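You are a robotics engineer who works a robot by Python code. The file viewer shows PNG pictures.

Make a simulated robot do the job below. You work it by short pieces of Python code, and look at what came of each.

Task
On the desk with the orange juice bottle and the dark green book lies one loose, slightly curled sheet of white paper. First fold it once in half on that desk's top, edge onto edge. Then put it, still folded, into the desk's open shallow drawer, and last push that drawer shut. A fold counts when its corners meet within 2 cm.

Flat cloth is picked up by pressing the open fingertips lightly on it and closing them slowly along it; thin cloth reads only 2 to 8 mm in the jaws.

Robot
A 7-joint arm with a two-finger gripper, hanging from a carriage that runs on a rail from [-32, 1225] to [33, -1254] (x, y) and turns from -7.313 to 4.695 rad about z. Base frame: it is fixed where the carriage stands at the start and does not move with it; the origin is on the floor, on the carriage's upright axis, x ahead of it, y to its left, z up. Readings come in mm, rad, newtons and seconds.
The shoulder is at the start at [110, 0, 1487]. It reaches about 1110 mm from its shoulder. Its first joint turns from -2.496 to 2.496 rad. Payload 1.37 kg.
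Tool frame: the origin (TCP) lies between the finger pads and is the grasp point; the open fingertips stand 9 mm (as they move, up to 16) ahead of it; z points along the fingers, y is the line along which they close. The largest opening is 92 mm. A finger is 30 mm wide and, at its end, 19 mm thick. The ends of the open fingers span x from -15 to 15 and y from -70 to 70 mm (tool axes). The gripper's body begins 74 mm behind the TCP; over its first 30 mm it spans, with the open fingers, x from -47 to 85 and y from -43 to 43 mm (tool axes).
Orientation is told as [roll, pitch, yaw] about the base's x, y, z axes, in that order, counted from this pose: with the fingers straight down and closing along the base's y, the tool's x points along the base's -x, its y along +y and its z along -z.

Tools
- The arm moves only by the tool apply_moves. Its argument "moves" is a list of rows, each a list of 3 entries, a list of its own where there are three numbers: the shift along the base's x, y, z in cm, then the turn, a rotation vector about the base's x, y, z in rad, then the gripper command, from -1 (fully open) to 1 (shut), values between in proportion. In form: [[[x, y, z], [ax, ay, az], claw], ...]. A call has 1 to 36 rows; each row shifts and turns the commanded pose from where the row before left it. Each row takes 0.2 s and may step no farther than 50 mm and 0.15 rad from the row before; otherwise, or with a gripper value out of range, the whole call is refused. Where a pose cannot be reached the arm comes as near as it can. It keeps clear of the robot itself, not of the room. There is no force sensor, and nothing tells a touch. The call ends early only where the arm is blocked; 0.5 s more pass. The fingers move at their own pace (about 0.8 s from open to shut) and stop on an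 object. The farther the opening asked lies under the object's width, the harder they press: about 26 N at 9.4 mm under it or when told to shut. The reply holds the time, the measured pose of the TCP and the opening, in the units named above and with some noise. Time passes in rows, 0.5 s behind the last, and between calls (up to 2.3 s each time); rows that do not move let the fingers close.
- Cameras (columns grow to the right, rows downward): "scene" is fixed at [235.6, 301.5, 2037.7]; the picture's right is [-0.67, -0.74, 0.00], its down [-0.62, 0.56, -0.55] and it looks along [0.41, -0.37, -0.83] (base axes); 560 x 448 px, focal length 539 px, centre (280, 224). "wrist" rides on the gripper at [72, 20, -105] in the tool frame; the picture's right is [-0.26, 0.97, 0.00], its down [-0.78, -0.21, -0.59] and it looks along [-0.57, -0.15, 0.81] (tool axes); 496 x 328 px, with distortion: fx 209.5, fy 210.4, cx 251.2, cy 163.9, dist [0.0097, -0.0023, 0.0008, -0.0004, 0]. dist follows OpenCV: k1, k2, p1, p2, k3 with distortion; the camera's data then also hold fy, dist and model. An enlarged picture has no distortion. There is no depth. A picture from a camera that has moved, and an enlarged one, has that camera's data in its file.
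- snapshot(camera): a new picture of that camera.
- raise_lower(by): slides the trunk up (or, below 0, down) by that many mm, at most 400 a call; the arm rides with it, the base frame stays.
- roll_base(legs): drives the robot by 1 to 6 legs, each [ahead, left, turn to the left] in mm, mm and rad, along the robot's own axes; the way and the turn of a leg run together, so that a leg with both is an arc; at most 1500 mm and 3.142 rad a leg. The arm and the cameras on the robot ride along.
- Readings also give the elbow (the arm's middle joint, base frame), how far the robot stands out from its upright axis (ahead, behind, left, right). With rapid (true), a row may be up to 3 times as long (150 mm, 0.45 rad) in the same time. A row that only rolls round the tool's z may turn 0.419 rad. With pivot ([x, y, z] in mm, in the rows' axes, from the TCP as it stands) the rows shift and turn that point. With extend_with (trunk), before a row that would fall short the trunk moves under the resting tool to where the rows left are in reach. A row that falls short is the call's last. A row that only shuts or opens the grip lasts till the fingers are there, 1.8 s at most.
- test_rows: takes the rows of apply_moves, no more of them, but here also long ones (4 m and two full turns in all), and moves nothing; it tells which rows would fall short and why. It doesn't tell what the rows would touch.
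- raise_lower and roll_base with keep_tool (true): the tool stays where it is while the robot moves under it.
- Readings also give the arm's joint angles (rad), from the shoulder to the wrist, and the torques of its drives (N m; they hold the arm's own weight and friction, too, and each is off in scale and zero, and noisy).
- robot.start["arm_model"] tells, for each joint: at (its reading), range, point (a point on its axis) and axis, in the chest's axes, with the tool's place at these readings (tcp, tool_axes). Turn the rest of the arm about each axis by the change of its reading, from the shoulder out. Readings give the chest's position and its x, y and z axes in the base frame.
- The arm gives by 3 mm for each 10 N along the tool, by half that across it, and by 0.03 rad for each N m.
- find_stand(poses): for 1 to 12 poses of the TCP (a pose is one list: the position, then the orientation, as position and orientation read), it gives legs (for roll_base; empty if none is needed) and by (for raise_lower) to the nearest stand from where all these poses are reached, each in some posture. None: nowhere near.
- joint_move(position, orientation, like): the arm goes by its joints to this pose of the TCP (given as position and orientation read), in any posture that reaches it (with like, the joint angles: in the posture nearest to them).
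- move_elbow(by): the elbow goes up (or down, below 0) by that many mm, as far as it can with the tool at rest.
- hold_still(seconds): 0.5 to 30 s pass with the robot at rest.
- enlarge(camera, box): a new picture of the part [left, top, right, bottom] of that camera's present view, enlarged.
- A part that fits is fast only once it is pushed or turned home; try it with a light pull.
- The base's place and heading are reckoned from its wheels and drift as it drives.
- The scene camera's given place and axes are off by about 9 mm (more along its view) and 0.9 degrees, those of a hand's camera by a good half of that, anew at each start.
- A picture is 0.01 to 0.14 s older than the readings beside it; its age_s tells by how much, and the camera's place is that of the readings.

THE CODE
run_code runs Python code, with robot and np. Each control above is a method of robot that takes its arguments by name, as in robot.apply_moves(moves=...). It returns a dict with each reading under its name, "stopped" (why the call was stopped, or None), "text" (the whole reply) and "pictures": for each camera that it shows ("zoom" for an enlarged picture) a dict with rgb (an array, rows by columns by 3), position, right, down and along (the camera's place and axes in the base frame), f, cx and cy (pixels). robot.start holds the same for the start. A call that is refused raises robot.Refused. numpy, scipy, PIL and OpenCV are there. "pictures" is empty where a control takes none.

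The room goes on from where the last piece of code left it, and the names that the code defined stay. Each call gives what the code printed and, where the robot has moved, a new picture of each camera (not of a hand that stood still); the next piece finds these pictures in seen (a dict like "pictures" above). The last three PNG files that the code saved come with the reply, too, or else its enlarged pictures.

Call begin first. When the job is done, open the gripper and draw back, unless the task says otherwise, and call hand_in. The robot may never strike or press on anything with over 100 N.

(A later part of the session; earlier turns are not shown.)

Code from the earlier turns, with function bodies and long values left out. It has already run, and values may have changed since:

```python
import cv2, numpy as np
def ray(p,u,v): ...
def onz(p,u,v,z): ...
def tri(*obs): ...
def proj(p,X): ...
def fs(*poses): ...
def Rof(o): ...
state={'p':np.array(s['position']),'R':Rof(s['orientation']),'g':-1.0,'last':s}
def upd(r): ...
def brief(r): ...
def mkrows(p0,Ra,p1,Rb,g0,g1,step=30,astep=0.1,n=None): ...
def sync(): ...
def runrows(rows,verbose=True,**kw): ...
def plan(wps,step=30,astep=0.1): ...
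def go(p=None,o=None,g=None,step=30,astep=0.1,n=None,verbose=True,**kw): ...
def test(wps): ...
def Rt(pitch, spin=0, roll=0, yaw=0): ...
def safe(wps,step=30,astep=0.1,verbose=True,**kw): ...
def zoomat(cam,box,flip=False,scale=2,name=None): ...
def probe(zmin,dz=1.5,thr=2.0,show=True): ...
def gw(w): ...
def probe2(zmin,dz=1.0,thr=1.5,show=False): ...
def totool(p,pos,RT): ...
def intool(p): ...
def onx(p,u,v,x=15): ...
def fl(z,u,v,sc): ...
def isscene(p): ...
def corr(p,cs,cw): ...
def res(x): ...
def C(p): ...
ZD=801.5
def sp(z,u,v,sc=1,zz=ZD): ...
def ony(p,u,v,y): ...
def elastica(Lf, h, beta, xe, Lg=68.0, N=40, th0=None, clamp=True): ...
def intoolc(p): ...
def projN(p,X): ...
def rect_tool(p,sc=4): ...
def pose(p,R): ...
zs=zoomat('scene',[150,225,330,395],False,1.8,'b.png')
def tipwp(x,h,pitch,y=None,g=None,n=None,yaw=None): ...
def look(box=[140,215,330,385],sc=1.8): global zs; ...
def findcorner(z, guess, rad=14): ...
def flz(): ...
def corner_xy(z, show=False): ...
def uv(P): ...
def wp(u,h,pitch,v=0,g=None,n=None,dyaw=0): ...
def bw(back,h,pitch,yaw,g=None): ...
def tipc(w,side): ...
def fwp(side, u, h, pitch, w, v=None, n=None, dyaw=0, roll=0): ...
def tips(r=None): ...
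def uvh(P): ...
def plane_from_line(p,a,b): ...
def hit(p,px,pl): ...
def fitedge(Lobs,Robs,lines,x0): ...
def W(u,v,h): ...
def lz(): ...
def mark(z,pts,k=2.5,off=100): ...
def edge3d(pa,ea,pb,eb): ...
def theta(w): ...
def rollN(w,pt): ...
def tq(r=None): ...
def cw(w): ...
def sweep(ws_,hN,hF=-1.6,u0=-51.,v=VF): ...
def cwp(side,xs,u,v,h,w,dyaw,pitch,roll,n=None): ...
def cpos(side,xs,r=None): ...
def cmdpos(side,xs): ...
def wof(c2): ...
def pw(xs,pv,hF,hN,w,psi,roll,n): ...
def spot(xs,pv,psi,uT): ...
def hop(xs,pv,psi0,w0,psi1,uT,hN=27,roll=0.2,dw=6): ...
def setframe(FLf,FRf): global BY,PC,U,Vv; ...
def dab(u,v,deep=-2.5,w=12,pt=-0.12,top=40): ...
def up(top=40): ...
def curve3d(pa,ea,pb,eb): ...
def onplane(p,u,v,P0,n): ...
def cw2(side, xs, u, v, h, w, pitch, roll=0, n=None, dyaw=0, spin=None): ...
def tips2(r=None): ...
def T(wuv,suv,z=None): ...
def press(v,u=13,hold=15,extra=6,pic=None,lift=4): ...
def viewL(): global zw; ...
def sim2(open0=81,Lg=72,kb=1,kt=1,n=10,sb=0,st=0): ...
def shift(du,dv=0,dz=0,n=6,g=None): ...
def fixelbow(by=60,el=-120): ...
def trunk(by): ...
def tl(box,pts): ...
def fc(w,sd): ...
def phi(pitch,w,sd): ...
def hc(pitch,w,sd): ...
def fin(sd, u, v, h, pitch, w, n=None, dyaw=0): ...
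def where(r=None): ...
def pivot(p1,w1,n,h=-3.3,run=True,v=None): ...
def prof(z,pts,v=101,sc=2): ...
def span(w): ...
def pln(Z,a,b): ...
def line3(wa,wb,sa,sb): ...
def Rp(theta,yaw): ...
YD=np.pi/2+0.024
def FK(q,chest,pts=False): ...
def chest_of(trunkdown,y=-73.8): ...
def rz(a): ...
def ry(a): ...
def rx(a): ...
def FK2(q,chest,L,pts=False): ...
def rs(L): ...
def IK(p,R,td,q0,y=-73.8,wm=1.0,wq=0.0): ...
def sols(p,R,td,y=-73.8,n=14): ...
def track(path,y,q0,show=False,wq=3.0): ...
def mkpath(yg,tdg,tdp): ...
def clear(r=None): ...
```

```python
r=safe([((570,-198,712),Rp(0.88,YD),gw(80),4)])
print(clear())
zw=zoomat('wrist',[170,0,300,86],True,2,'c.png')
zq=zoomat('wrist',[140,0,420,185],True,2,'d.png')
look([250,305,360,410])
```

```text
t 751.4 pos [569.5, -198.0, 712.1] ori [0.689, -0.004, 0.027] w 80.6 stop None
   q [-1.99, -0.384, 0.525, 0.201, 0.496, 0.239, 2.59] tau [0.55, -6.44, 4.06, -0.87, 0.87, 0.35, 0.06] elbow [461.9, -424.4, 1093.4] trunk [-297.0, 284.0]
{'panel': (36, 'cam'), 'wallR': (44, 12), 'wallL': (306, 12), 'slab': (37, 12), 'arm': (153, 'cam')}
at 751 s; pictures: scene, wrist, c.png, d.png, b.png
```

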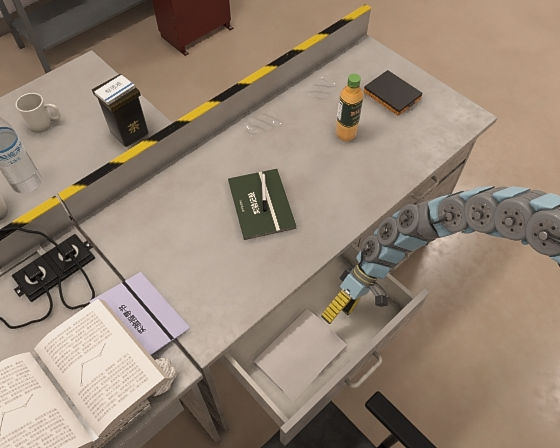

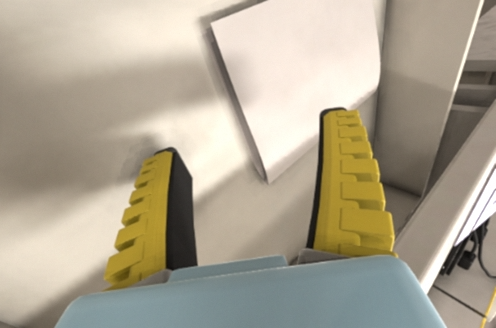

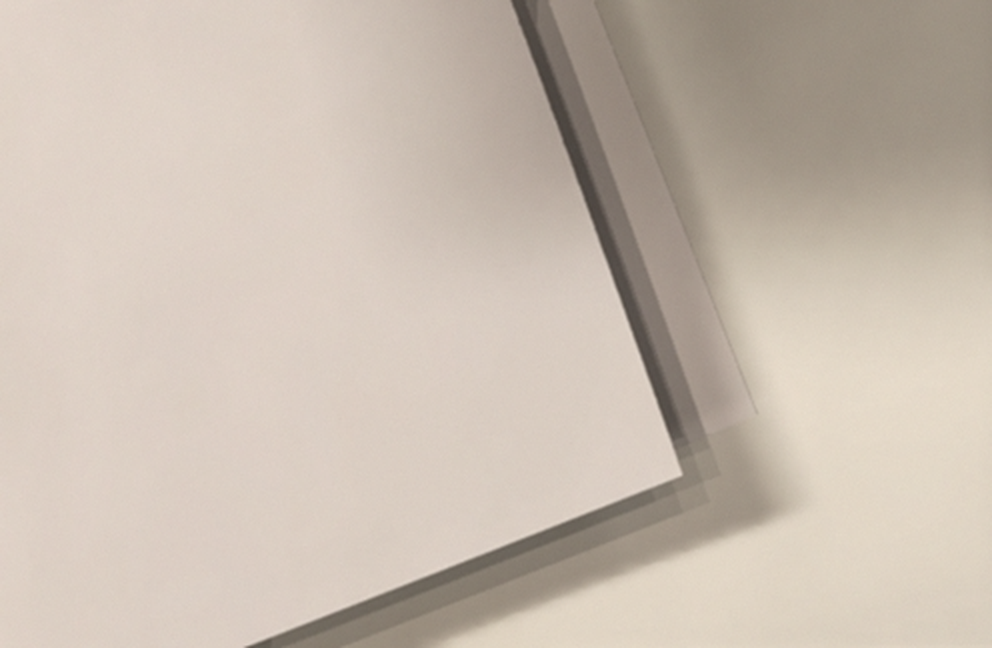

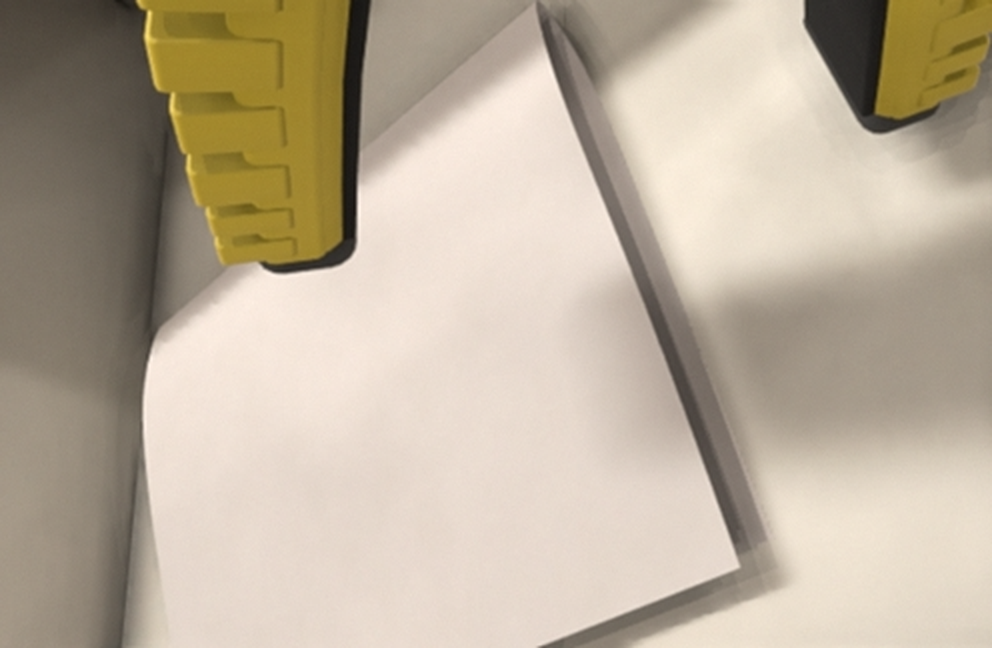

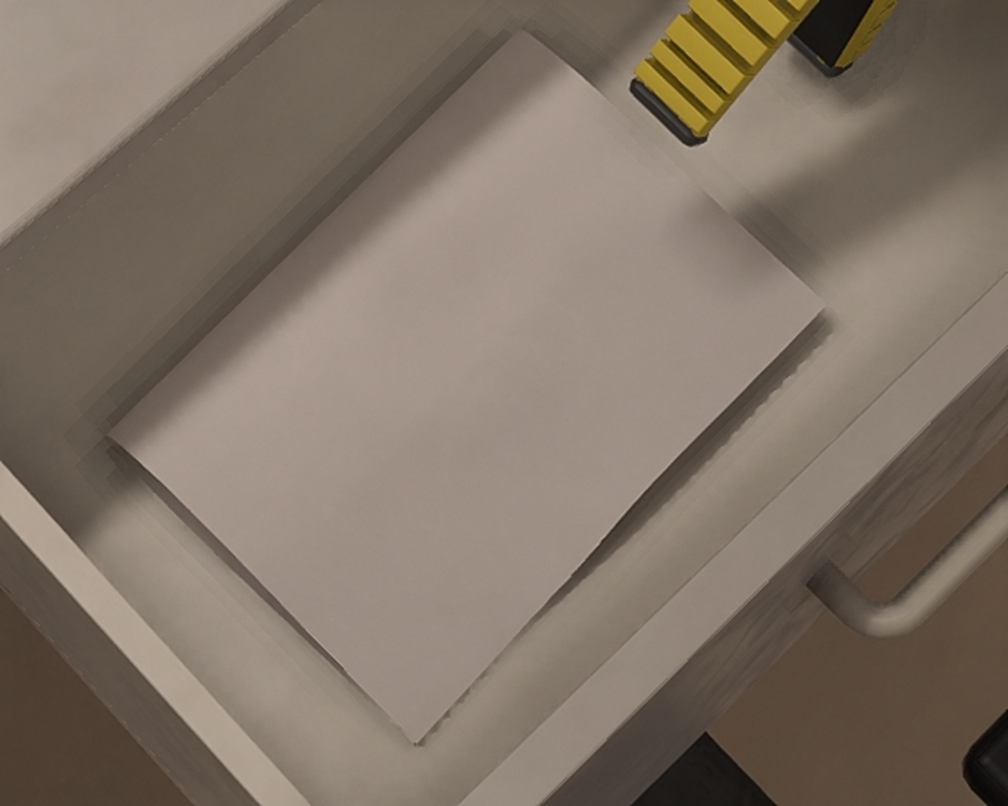

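```python
a=T((683,476),(828,304));print('flap near',a)
fr=T((538,2),(523,28),zq);print('fold near',fr)
for zf in (644,646,648,650,652):
    b=onz(C(zw),*fl(zw,759,415,2),zf);print(zf,b,round(np.linalg.norm(b-a[0]),1))
zf=zoomat('scene',[278,385,312,410],False,1.8,'b.png')
zn=zoomat('scene',[325,332,359,357],False,1.8,'a.png')
```

```text
flap near (array([ 500.3, -169.1,  662. ]), [0.4, 0.4])
fold near (array([ 645.5, -159.4,  665.4]), [0.4, 0.4])
644 [ 503.3 -168.4  644. ] 18.3
646 [ 503.3 -169.5  646. ] 16.3
648 [ 503.3 -170.5  648. ] 14.4
650 [ 503.3 -171.5  650. ] 12.6
652 [ 503.3 -172.5  652. ] 11.0
at 751 s; pictures: b.png, a.png
```

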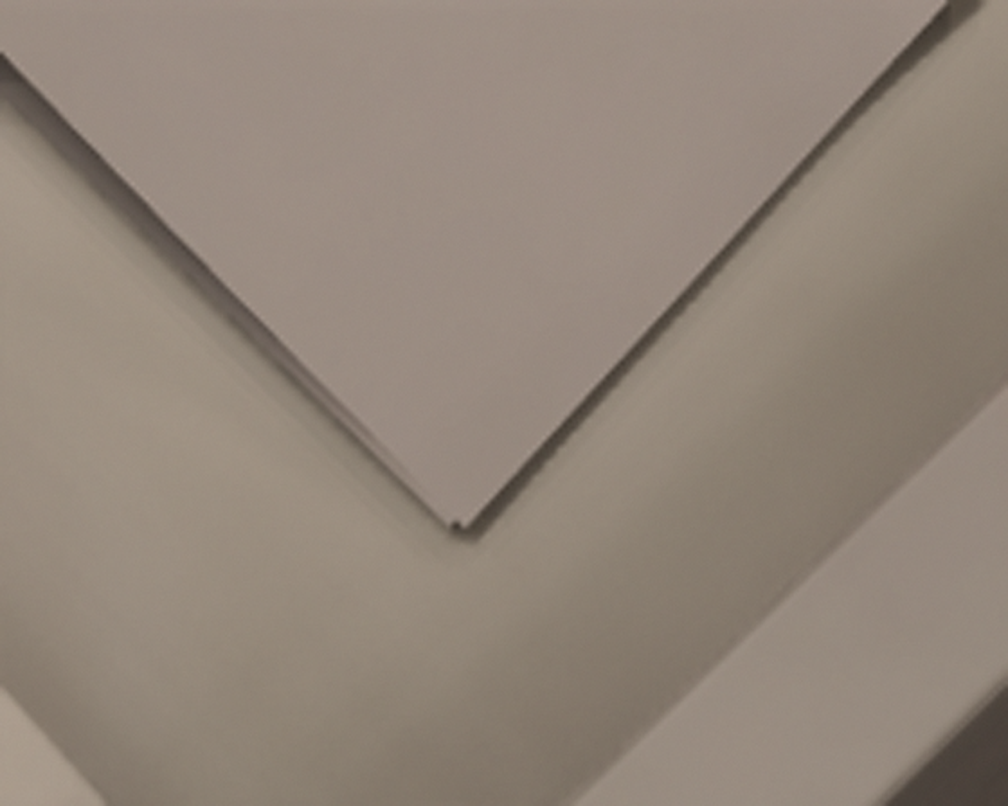

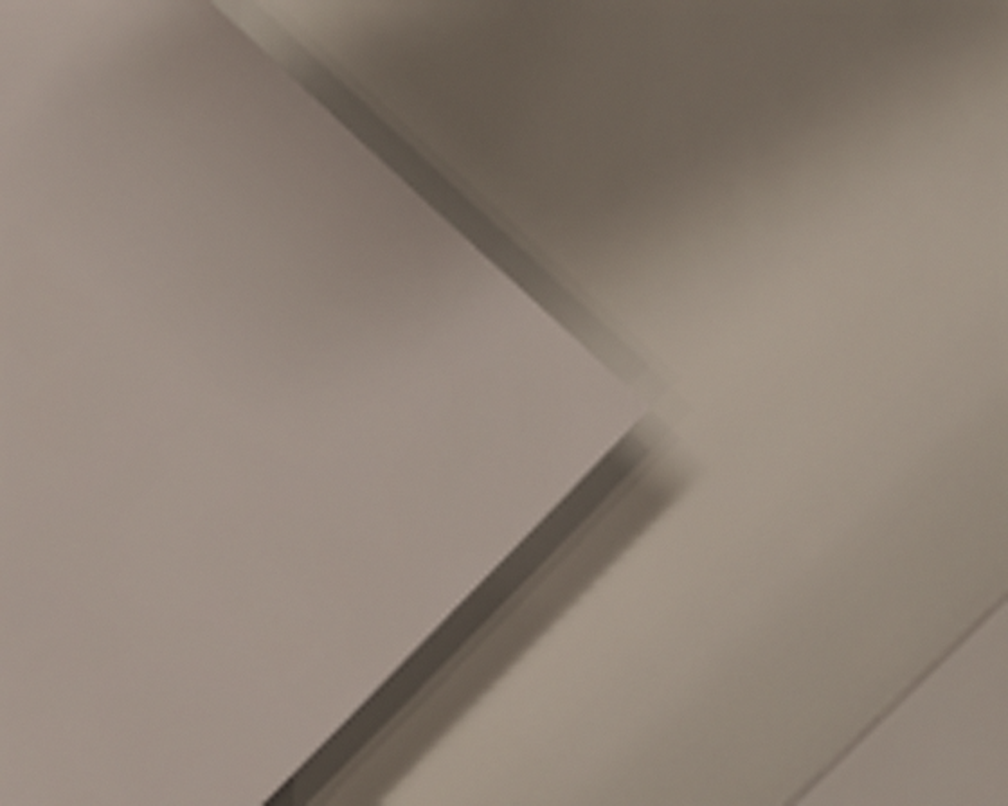

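```python
g=state['g'];r=upd(robot.raise_lower(by=150));brief(r);sync();state['g']=g
print(clear())
look([215,225,445,448])
zd=zoomat('wrist',[0,0,496,328],True,2,'c.png')
Rq=Rp(0.6,0.024)
for ws in ([((540,-230,900),Rp(0.8,YD/2),None),((480,-250,880),Rq,None)],[((540,-230,900),Rp(0.8,YD/2),None),((480,-250,880),Rq,None),((390,-240,860),Rq,None),((390,-240,735),Rq,None),((670,-233,735),Rq,None)]):
    print(test(ws))
```

```text
t 753.6 pos [568.3, -198.1, 862.0] ori [0.69, -0.001, 0.026] w 80.6 stop None
   q [-1.965, -0.379, 0.532, 0.197, 0.461, 0.243, 2.615] tau [1.07, -5.95, 4.43, -1.84, 0.96, 0.49, 0.02] elbow [458.7, -426.6, 1240.5] trunk [-447.0, 134.0]
{'panel': (153, 12), 'wallR': (158, 12), 'wallL': (350, 12), 'slab': (111, 12), 'arm': (258, 12)}
would fall short: row 1, 2 (row 1: joint 2, 3 at its end (1 is at the shoulder); short by 39.0 mm and 0.541 rad; another posture of the arm reaches the last pose; with extend_with the robot looks for a place from which the rows are in reach)
would fall short: row 1, 2, 3, 4 (row 1: joint 2, 3 at its end (1 is at the shoulder); short by 39.0 mm and 0.541 rad; another posture of the arm reaches the last pose; with extend_with the robot looks for a place from which the rows are in reach)
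at 754 s; pictures: scene, wrist, b.png, c.png
```

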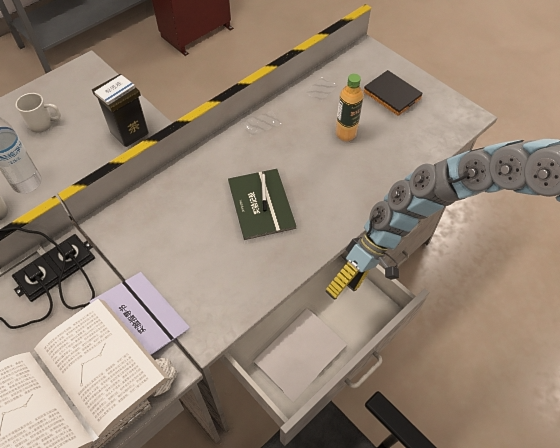

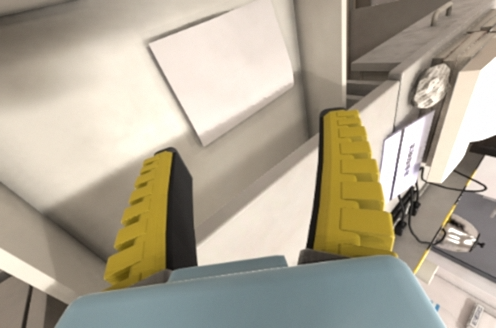

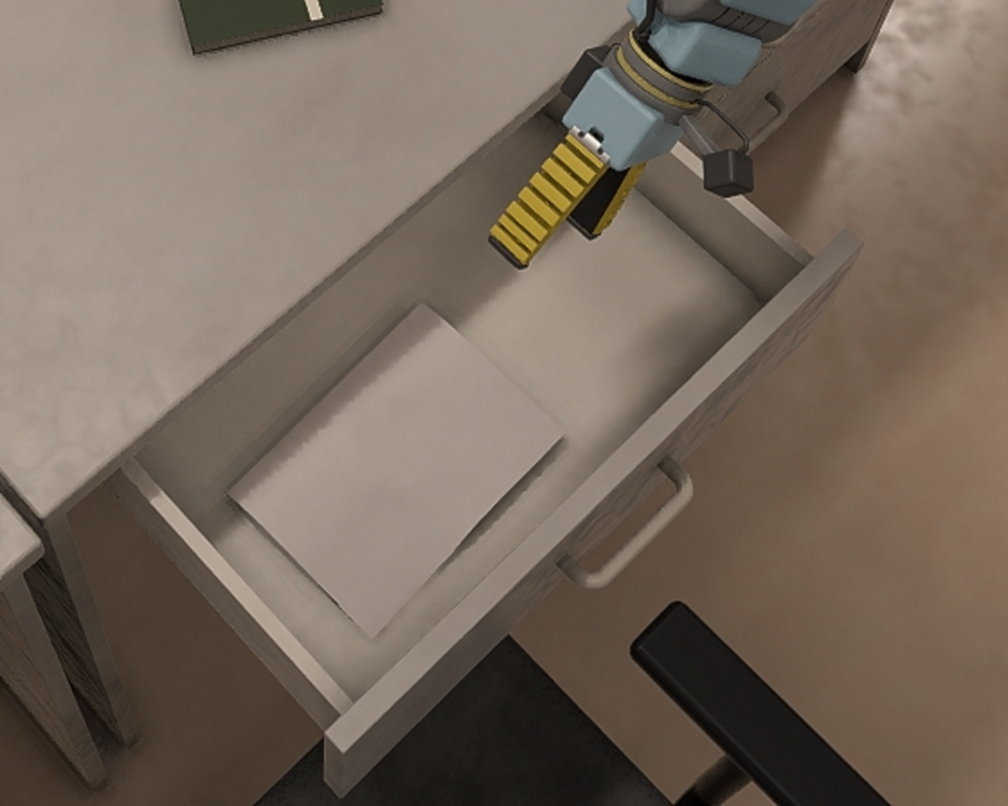

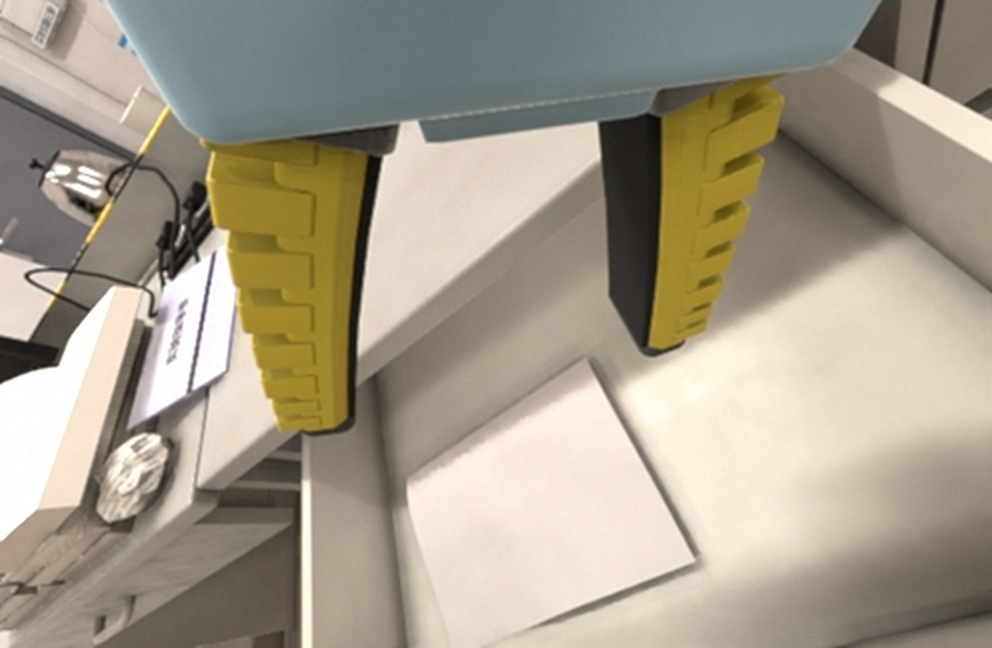

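```python
zq=zoomat('wrist',[120,26,190,72],True,2,'c.png')
print('handle ends',[np.round(onx(C(zs),u/1.8,v/1.8,x),0) for u,v,x in ((562,560,428),(668,460,430.5))])
for th in (0.5,0.6,0.75):
  for td in (-420,-360,-300):
    path=[((x,-240,z),Rp(th,0.024),td) for x,z in ((395,850),(395,735),(480,735),(570,735),(672,735))]
    print(th,td,track(path,-280,[0,-0.15,0,0.45,0.0,-0.1,1.5]))
path=[((x,-240,z),Rp(0.6,0.024),-360) for x,z in ((395,850),(395,735),(480,735),(570,735),(672,735))]
track(path,-280,[0,-0.15,0,0.45,0.0,-0.1,1.5],True)
```

```text
handle ends [array([428., -85., 710.]), array([ 430., -197.,  697.])]
0.5 -420 (np.float64(0.7), np.float64(0.17), np.float64(0.0))
0.5 -360 (np.float64(0.84), np.float64(0.29), np.float64(0.1))
0.5 -300 (np.float64(1.0), np.float64(0.37), np.float64(1.4))
0.6 -420 (np.float64(0.75), np.float64(0.21), np.float64(0.0))
0.6 -360 (np.float64(0.9), np.float64(0.31), np.float64(0.1))
0.6 -300 (np.float64(1.0), np.float64(0.39), np.float64(12.5))
0.75 -420 (np.float64(0.82), np.float64(0.24), np.float64(0.1))
0.75 -360 (np.float64(0.97), np.float64(0.34), np.float64(0.2))
0.75 -300 (np.float64(1.0), np.float64(0.41), np.float64(33.7))
[ 395 -240  850] -360 [-0.36, -0.27, -0.3, 0.6, -0.24, -0.17, 1.37] 0.9 0.1 el [ -36. -231. 1027.] w1 [  93. -241. 1016.]
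[ 395 -240  735] -360 [-0.07, -0.23, -0.1, 0.46, -0.11, -0.06, 1.51] 0.64 0.0 el [ -18. -248.  971.] w1 [ 101. -246.  920.]
[ 480 -240  735] -360 [-0.04, -0.16, -0.08, 0.44, -0.1, -0.1, 1.51] 0.56 0.0 el [  59. -247.  951.] w1 [ 183. -246.  914.]
[ 570 -240  735] -360 [-0.0, -0.08, -0.07, 0.39, -0.09, -0.12, 1.51] 0.5 0.0 el [ 146. -246.  941.] w1 [ 272. -246.  910.]
[ 672 -240  735] -360 [0.04, 0.02, -0.08, 0.31, -0.11, -0.11, 1.52] 0.51 0.0 el [ 250. -247.  947.] w1 [ 374. -246.  912.]
at 754 s; pictures: c.png
```

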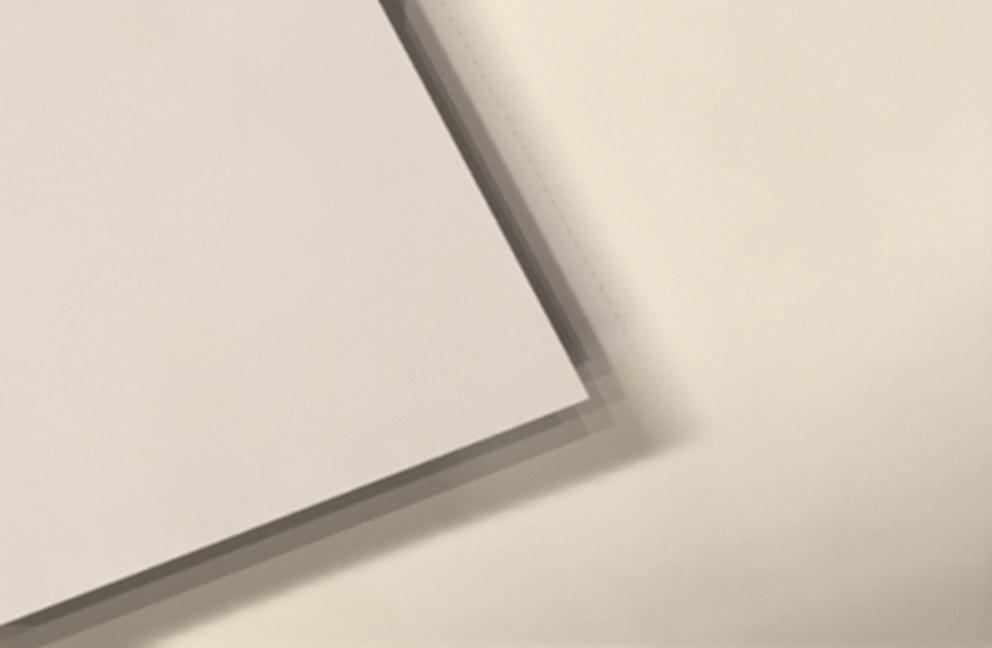

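```python
fa=tri((C(zq),*fl(zq,591,398,2)),(C(zw),*fl(zw,683,476,2)));lo=tri((C(zq),*fl(zq,634,350,2)),(C(zw),*fl(zw,759,415,2)))
print(fa,lo,np.linalg.norm(fa[0]-lo[0]))
c1=[((565,-100,930),Rp(0.2,YD),None),((590,-110,930),Rp(0.1,YD/2),None),((600,-130,930),Rp(0.1,0.024),None),((500,-260,880),Rp(0.5,0.024),None)]
c2=c1+[((390,-245,850),Rq,None),((390,-245,735),Rq,None),((672,-238,735),Rq,None)]
print(test(c1));print(test(c2))
```

```text
(array([ 500.4, -169.4,  662.7]), [0.3, 0.3]) (array([ 502.9, -170.5,  648.1]), [0.4, 0.4]) 14.897442371271707
every row is in reach
every row is in reach
at 754 s; pictures: scene, wrist
```

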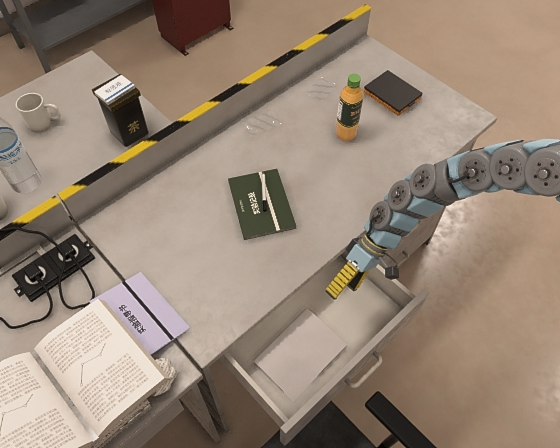

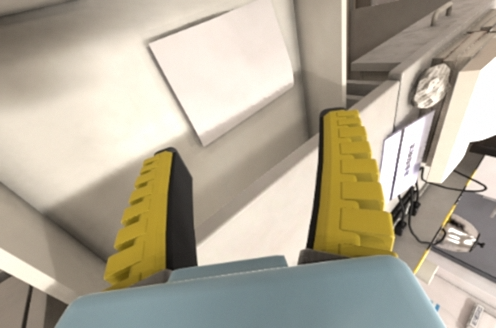

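```python
r=safe(c1,step=25,astep=0.08)
if r:
    print(clear())
    zd=zoomat('wrist',[0,0,496,328],True,2,'c.png')
    look([330,150,500,340])
```

```text
t 761.9 pos [501.6, -259.5, 883.1] ori [1.077, -0.004, -1.549] w 80.6 stop None
   q [0.141, -0.18, -0.122, 0.48, 0.414, -0.122, 0.857] tau [1.1, 2.71, -1.31, 6.43, 0.47, 0.94, 0.03] elbow [63.4, -221.8, 1052.8] trunk [-447.0, 134.0]
{'panel': (108, 12), 'wallR': (152, 12), 'wallL': (326, 'cam'), 'slab': (222, 12), 'arm': (189, 12)}
at 762 s; pictures: scene, wrist, c.png, b.png
```

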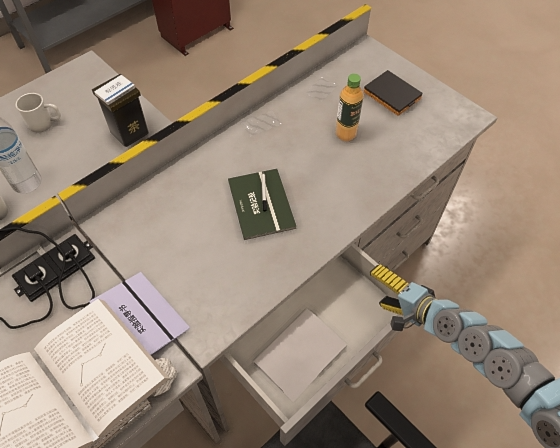

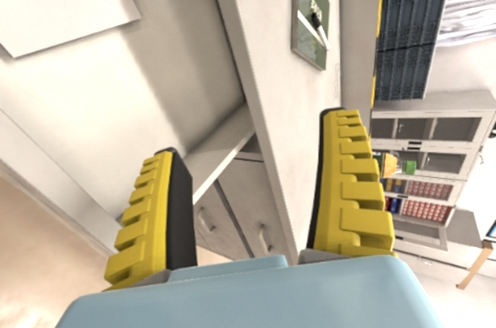

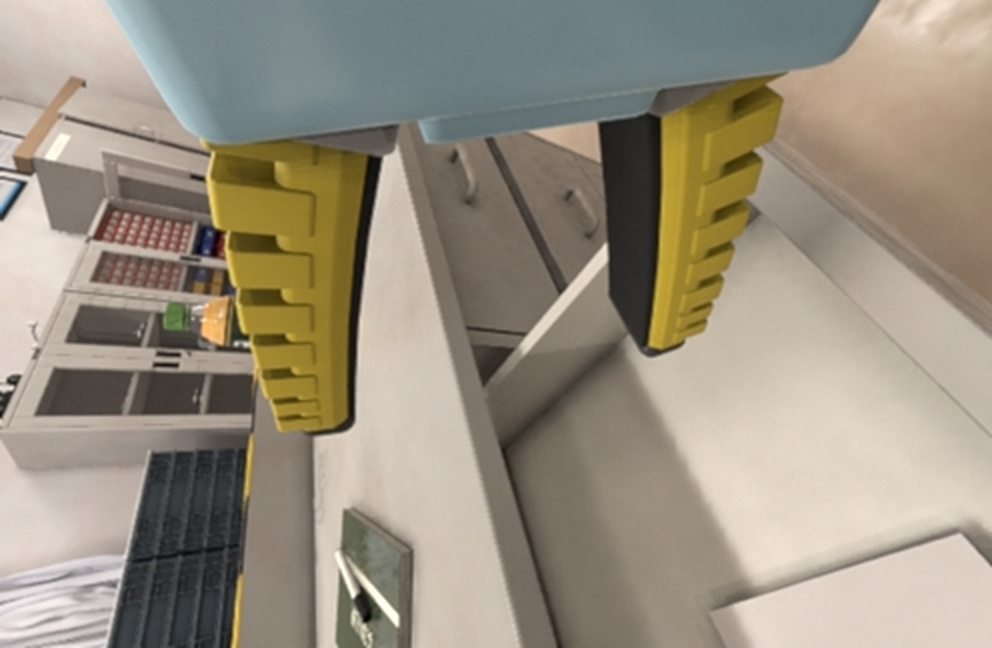

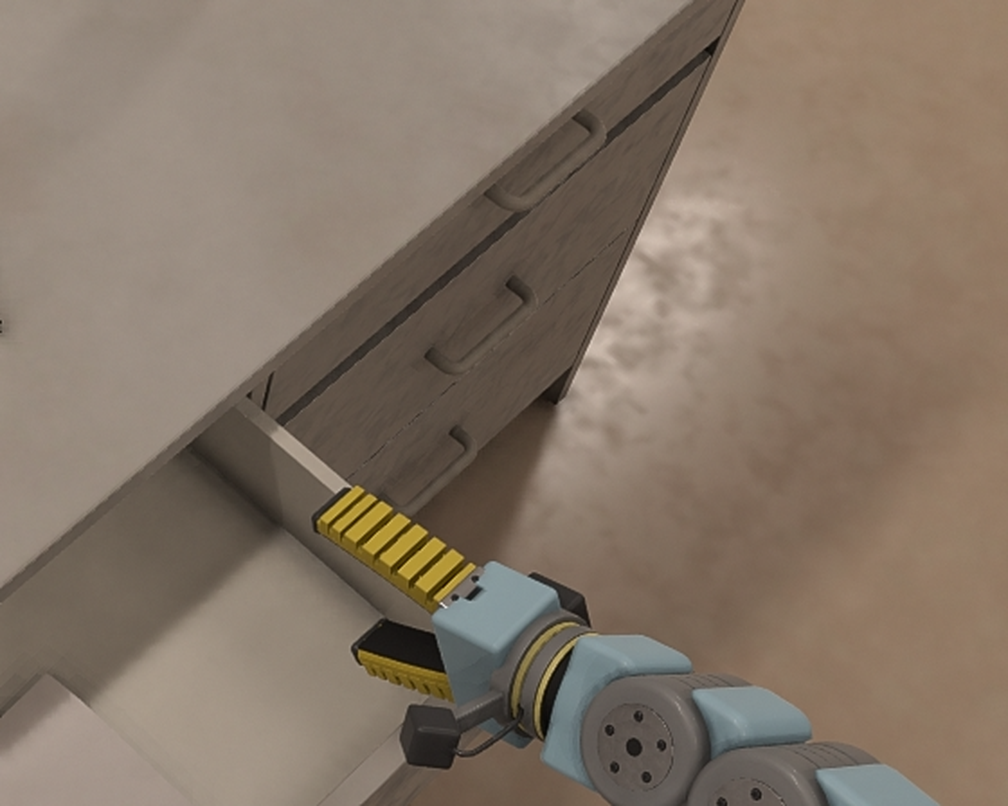

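```python
for a,b in (((467,199),(490,195)),((452,152),(581,118)),((586,235),(430,355)),((568,195),(510,283))):
    print(T(a,b,zd))
o,n=pln(C(zd),fl(zd,468,328,2),fl(zd,522,335,2))
print([np.round(onplane(C(zs),u/1.8,v/1.8,o,n)) for u,v in ((272,373),(263,403))])
print([np.round(onz(C(zs),u/1.8,v/1.8,ZD)) for u,v in ((0,590),(230,392),(690,0))])
```

```text
(array([ 695.7, -643.2,  704.3]), [1.2, 1.2])
(array([ 694.8, -747.8,  705.6]), [4.1, 4.1])
(array([ 696.6, -639.3,  488.8]), [1.7, 1.7])
(array([ 703. , -754.2,  470.6]), [4.5, 4.5])
[array([ 703., -426.,  682.]), array([ 705., -427.,  638.])]
[array([ 663., -129.,  801.]), array([ 670., -332.,  802.]), array([ 683., -811.,  802.])]
at 762 s; pictures: none, as the robot has not moved
```

```python
Rq=Rp(0.5,0.024)
ws=[((440,-285,870),Rq,gw(5)),((385,-290,850),Rq,gw(0)),((385,-290,790),Rq,gw(0))]
print(test(ws+[((385,-290,697),Rq,None),((680,-283,697),Rq,None)]))
r=safe(ws)
if r:
    print(clear())
    zd=zoomat('wrist',[0,0,496,328],True,2,'c.png')
    look([300,250,520,448])
```

```text
would fall short: row 5 (row 5: the arm is stretched; short by 48.0 mm and 0.0 rad; the last pose is in reach with the trunk moved by -100.0 mm; with extend_with the robot looks for a place from which the rows are in reach)
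t 763.8 pos [389.6, -290.9, 790.6] ori [1.078, 0.001, -1.544] w 0.2 stop None
   q [-0.155, -0.211, 0.044, 0.387, 0.7, 0.065, 1.028] tau [0.35, 0.66, 1.15, 4.97, -0.24, 1.66, 0.05] elbow [-15.3, -324.2, 1043.8] trunk [-447.0, 134.0]
{'panel': (87, 12), 'wallR': (128, 12), 'wallL': (339, 'cam'), 'slab': (305, 12), 'arm': (126, 12)}
at 764 s; pictures: scene, wrist, c.png, b.png
```

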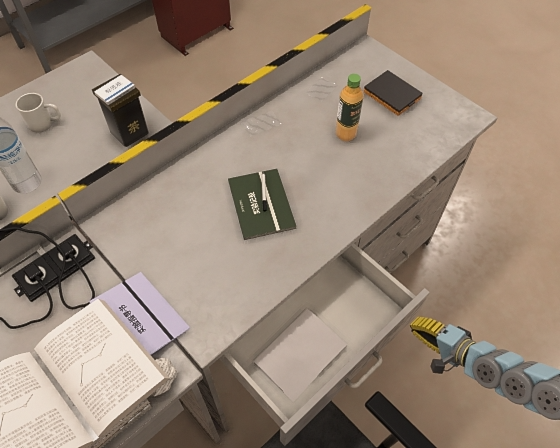

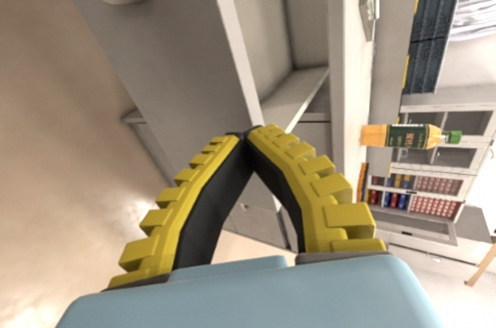

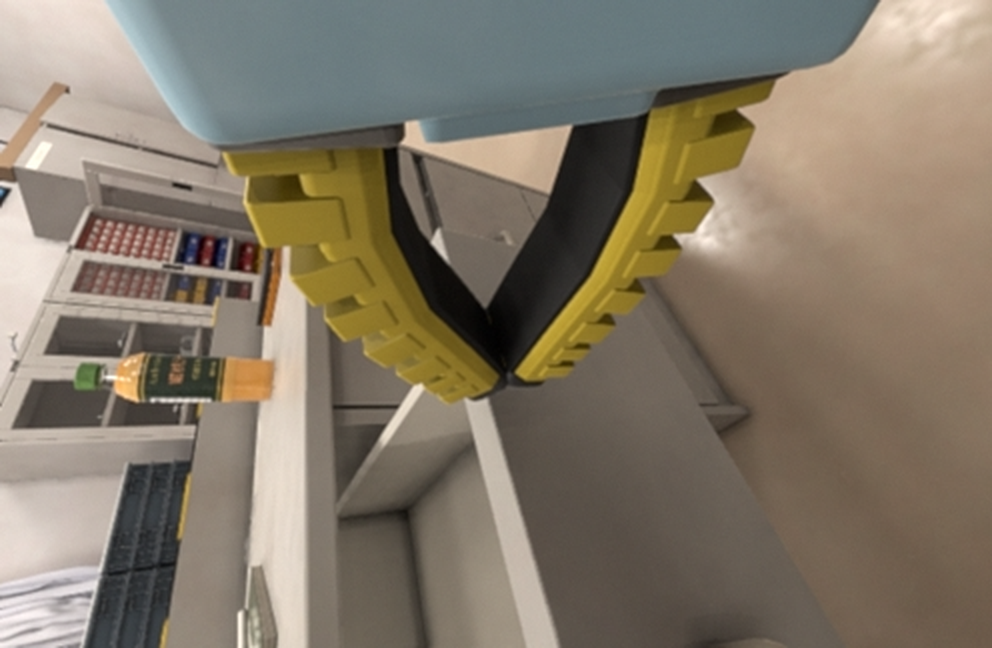

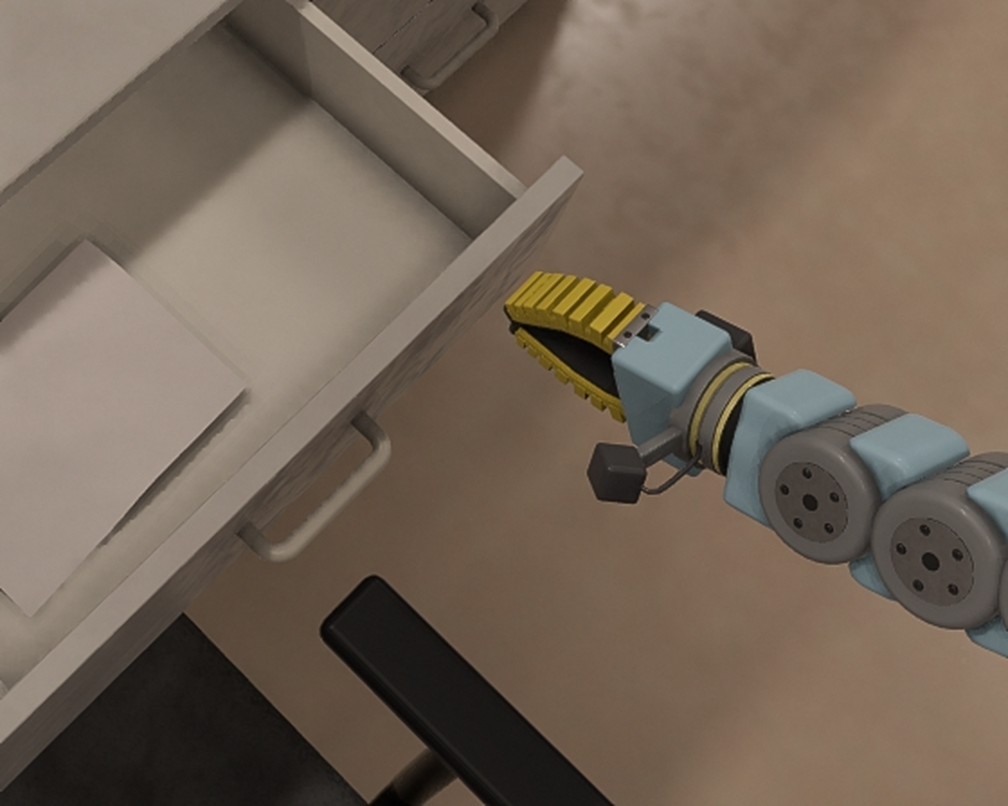

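```python
print([np.round(sp(zs,u,v,1.8,707)) for u,v in ((322,630),(378,578),(610,806))])
g=state['g'];r=upd(robot.raise_lower(by=-93));brief(r);sync();state['g']=g
print(test([((680,-283,697),Rq,None)]))
DX=np.array([np.cos(0.024),np.sin(0.024),0]);PS=np.array([390,-290,697.])
def pushto(x,step):
    r=safe([(PS+DX*(x-PS[0]),Rq,None)],step=step,verbose=False)
    if r: print(x,r['position'],r['joint torques'],r['stopped'])
    return r
r=pushto(405,8)
for x in (415,423,431,445,480):
    if r and not r['stopped']: r=pushto(x,6)
look([215,225,445,448])
```

```text
[array([355., -78., 707.]), array([ 354., -126.,  707.]), array([ 177., -131.,  707.])]
t 765.5 pos [389.6, -290.9, 697.9] ori [1.076, -0.003, -1.543] w 0.2 stop None
   q [-0.14, -0.209, 0.04, 0.384, 0.632, 0.065, 1.084] tau [0.22, 0.43, 0.36, 6.71, -0.1, 0.79, 0.07] elbow [-16.4, -318.4, 952.3] trunk [-354.0, 227.0]
every row is in reach
405 [405.0, -289.6, 698.0] [1.05, 1.18, 0.7, 6.0, -0.19, 1.01, -0.02] None
415 [414.2, -287.8, 696.8] [1.08, 1.29, 0.66, 6.18, -0.22, 0.88, 0.01] None
423 [420.3, -288.4, 697.1] [1.2, 6.67, 0.48, 12.08, -0.21, 2.36, 0.01] None
431 [426.6, -288.0, 697.7] [0.35, 5.65, 0.87, 7.56, 0.01, 0.93, 0.08] None
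445 [443.1, -287.5, 696.8] [0.99, 4.18, 0.63, 5.26, -0.11, -0.07, 0.04] None
480 [477.0, -287.2, 698.2] [1.8, 8.44, 1.09, 12.07, -0.07, 3.1, 0.05] None
at 771 s; pictures: scene, wrist, b.png
```

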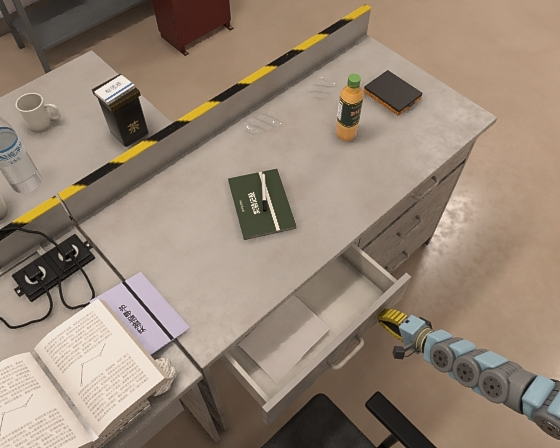

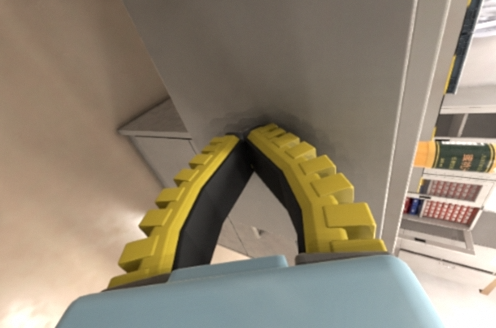

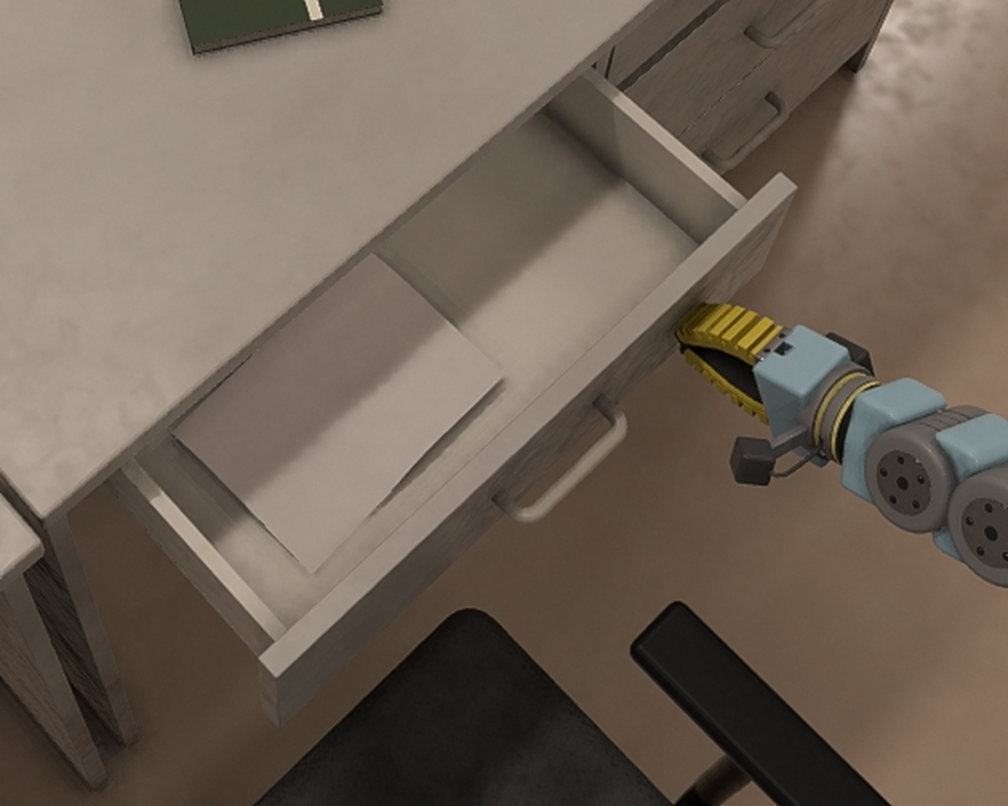

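```python
r=pushto(560,8)
zs=zoomat('scene',[215,245,400,400],False,1.8,'a.png')
if r and not r['stopped']: r=pushto(620,8)
if r and not r['stopped']: r=pushto(648,5)
print(clear())
zd=zoomat('wrist',[0,0,496,328],True,2,'c.png')
look([200,200,420,400])
```

```text
560 [557.7, -284.7, 696.5] [0.06, 7.35, -0.04, 6.72, 0.11, 0.32, 0.04] None
620 [617.1, -284.0, 697.3] [0.88, 10.39, 1.64, 8.0, 0.14, 1.62, 0.08] None
648 [645.6, -283.2, 696.7] [1.33, 11.12, 2.64, 7.34, 0.14, 1.65, 0.12] None
{'panel': (-21, 12), 'wallR': (16, 12), 'wallL': (283, 'cam'), 'slab': (51, 12), 'arm': (115, 11)}
at 777 s; pictures: scene, wrist, a.png, c.png, b.png
```

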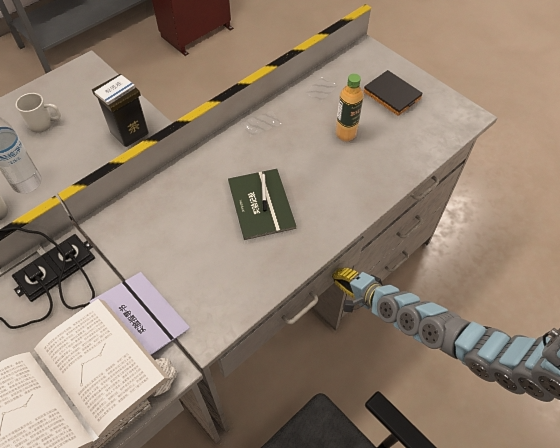

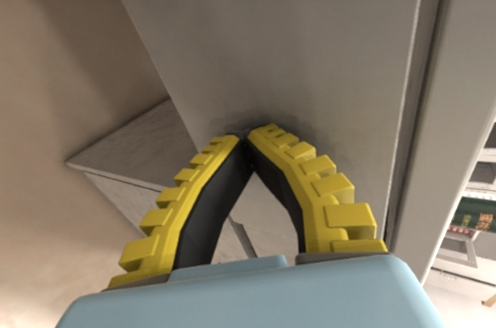

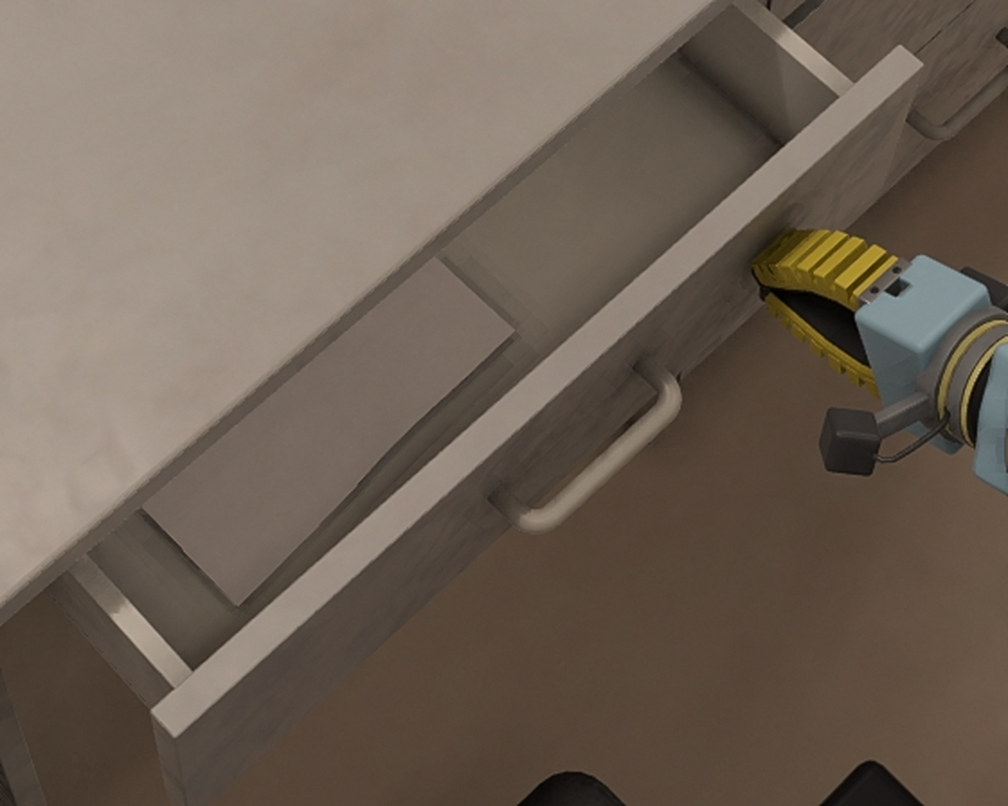

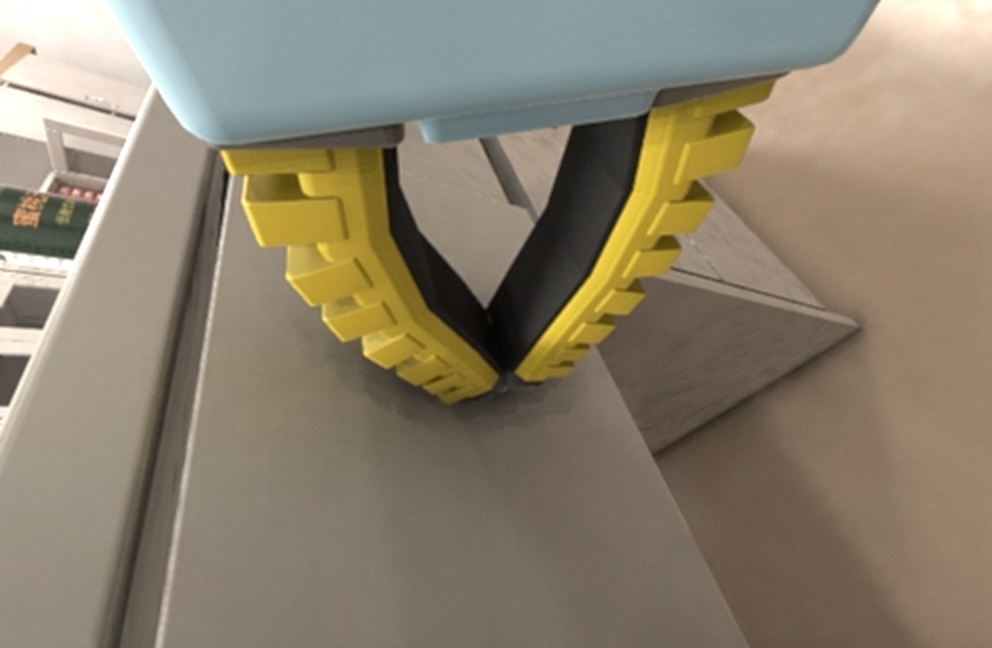

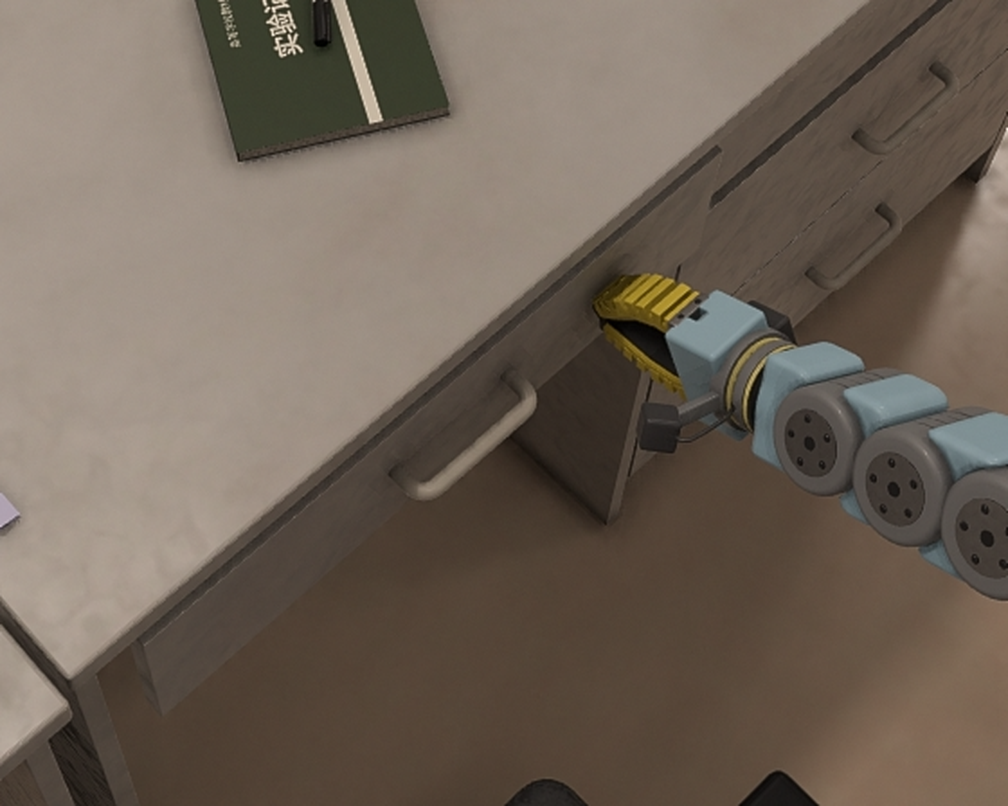

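```python
x=648
while x<684:
    x+=2
    r=pushto(x,2.1)
    if r is None or r['stopped']: break
    if r['joint torques'][1]>24 or x-r['position'][0]>9: break
zd=zoomat('wrist',[0,0,496,328],True,2,'c.png')
look([200,200,420,400])
```

```text
650 [647.7, -282.4, 697.0] [1.7, 10.38, 3.19, 6.06, 0.05, 1.45, 0.06] None
652 [649.4, -283.4, 697.1] [2.21, 9.92, 3.2, 5.41, -0.05, 1.45, 0.03] None
654 [649.5, -283.5, 697.1] [0.81, 12.71, 2.67, 8.85, 0.01, 2.17, 0.05] None
656 [653.9, -282.4, 696.6] [1.32, 12.99, 2.23, 9.42, -0.03, 2.14, 0.03] None
658 [654.6, -282.8, 696.6] [0.99, 14.38, 2.62, 11.08, 0.14, 2.58, 0.04] None
660 [657.9, -282.0, 696.5] [1.69, 15.05, 2.28, 11.89, -0.08, 3.05, 0.05] None
662 [660.2, -282.5, 696.3] [1.92, 15.49, 3.1, 14.23, -0.05, 3.89, 0.04] None
664 [661.4, -282.4, 697.5] [2.53, 16.27, 3.41, 14.58, -0.09, 4.1, 0.02] None
666 [663.4, -284.7, 698.0] [2.13, 16.29, 3.27, 14.9, -0.01, 4.18, 0.02] None
668 [666.9, -283.8, 697.5] [1.76, 15.67, 4.75, 13.89, 0.15, 4.12, 0.1] None
670 [670.2, -283.5, 697.1] [1.71, 12.61, 3.79, 8.85, -0.02, 2.46, 0.07] None
672 [671.3, -283.4, 697.1] [1.33, 12.23, 3.42, 7.99, 0.09, 1.51, 0.08] None
674 [673.0, -282.5, 696.9] [1.05, 9.81, 3.02, 4.8, 0.05, 0.83, 0.05] None
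676 [674.2, -283.8, 696.9] [1.51, 11.92, 3.81, 7.89, -0.01, 1.89, 0.07] None
678 [675.5, -282.8, 697.8] [1.72, 12.13, 3.76, 7.01, 0.09, 1.66, 0.09] None
680 [677.8, -282.5, 697.2] [1.47, 10.87, 3.34, 5.68, 0.06, 0.69, 0.07] None
682 [679.4, -283.1, 696.4] [1.93, 10.58, 3.07, 5.74, -0.13, 0.93, 0.01] None
684 [681.6, -282.3, 697.0] [1.34, 10.6, 2.47, 4.92, 0.06, 0.31, 0.02] None
at 787 s; pictures: scene, wrist, c.png, b.png
```

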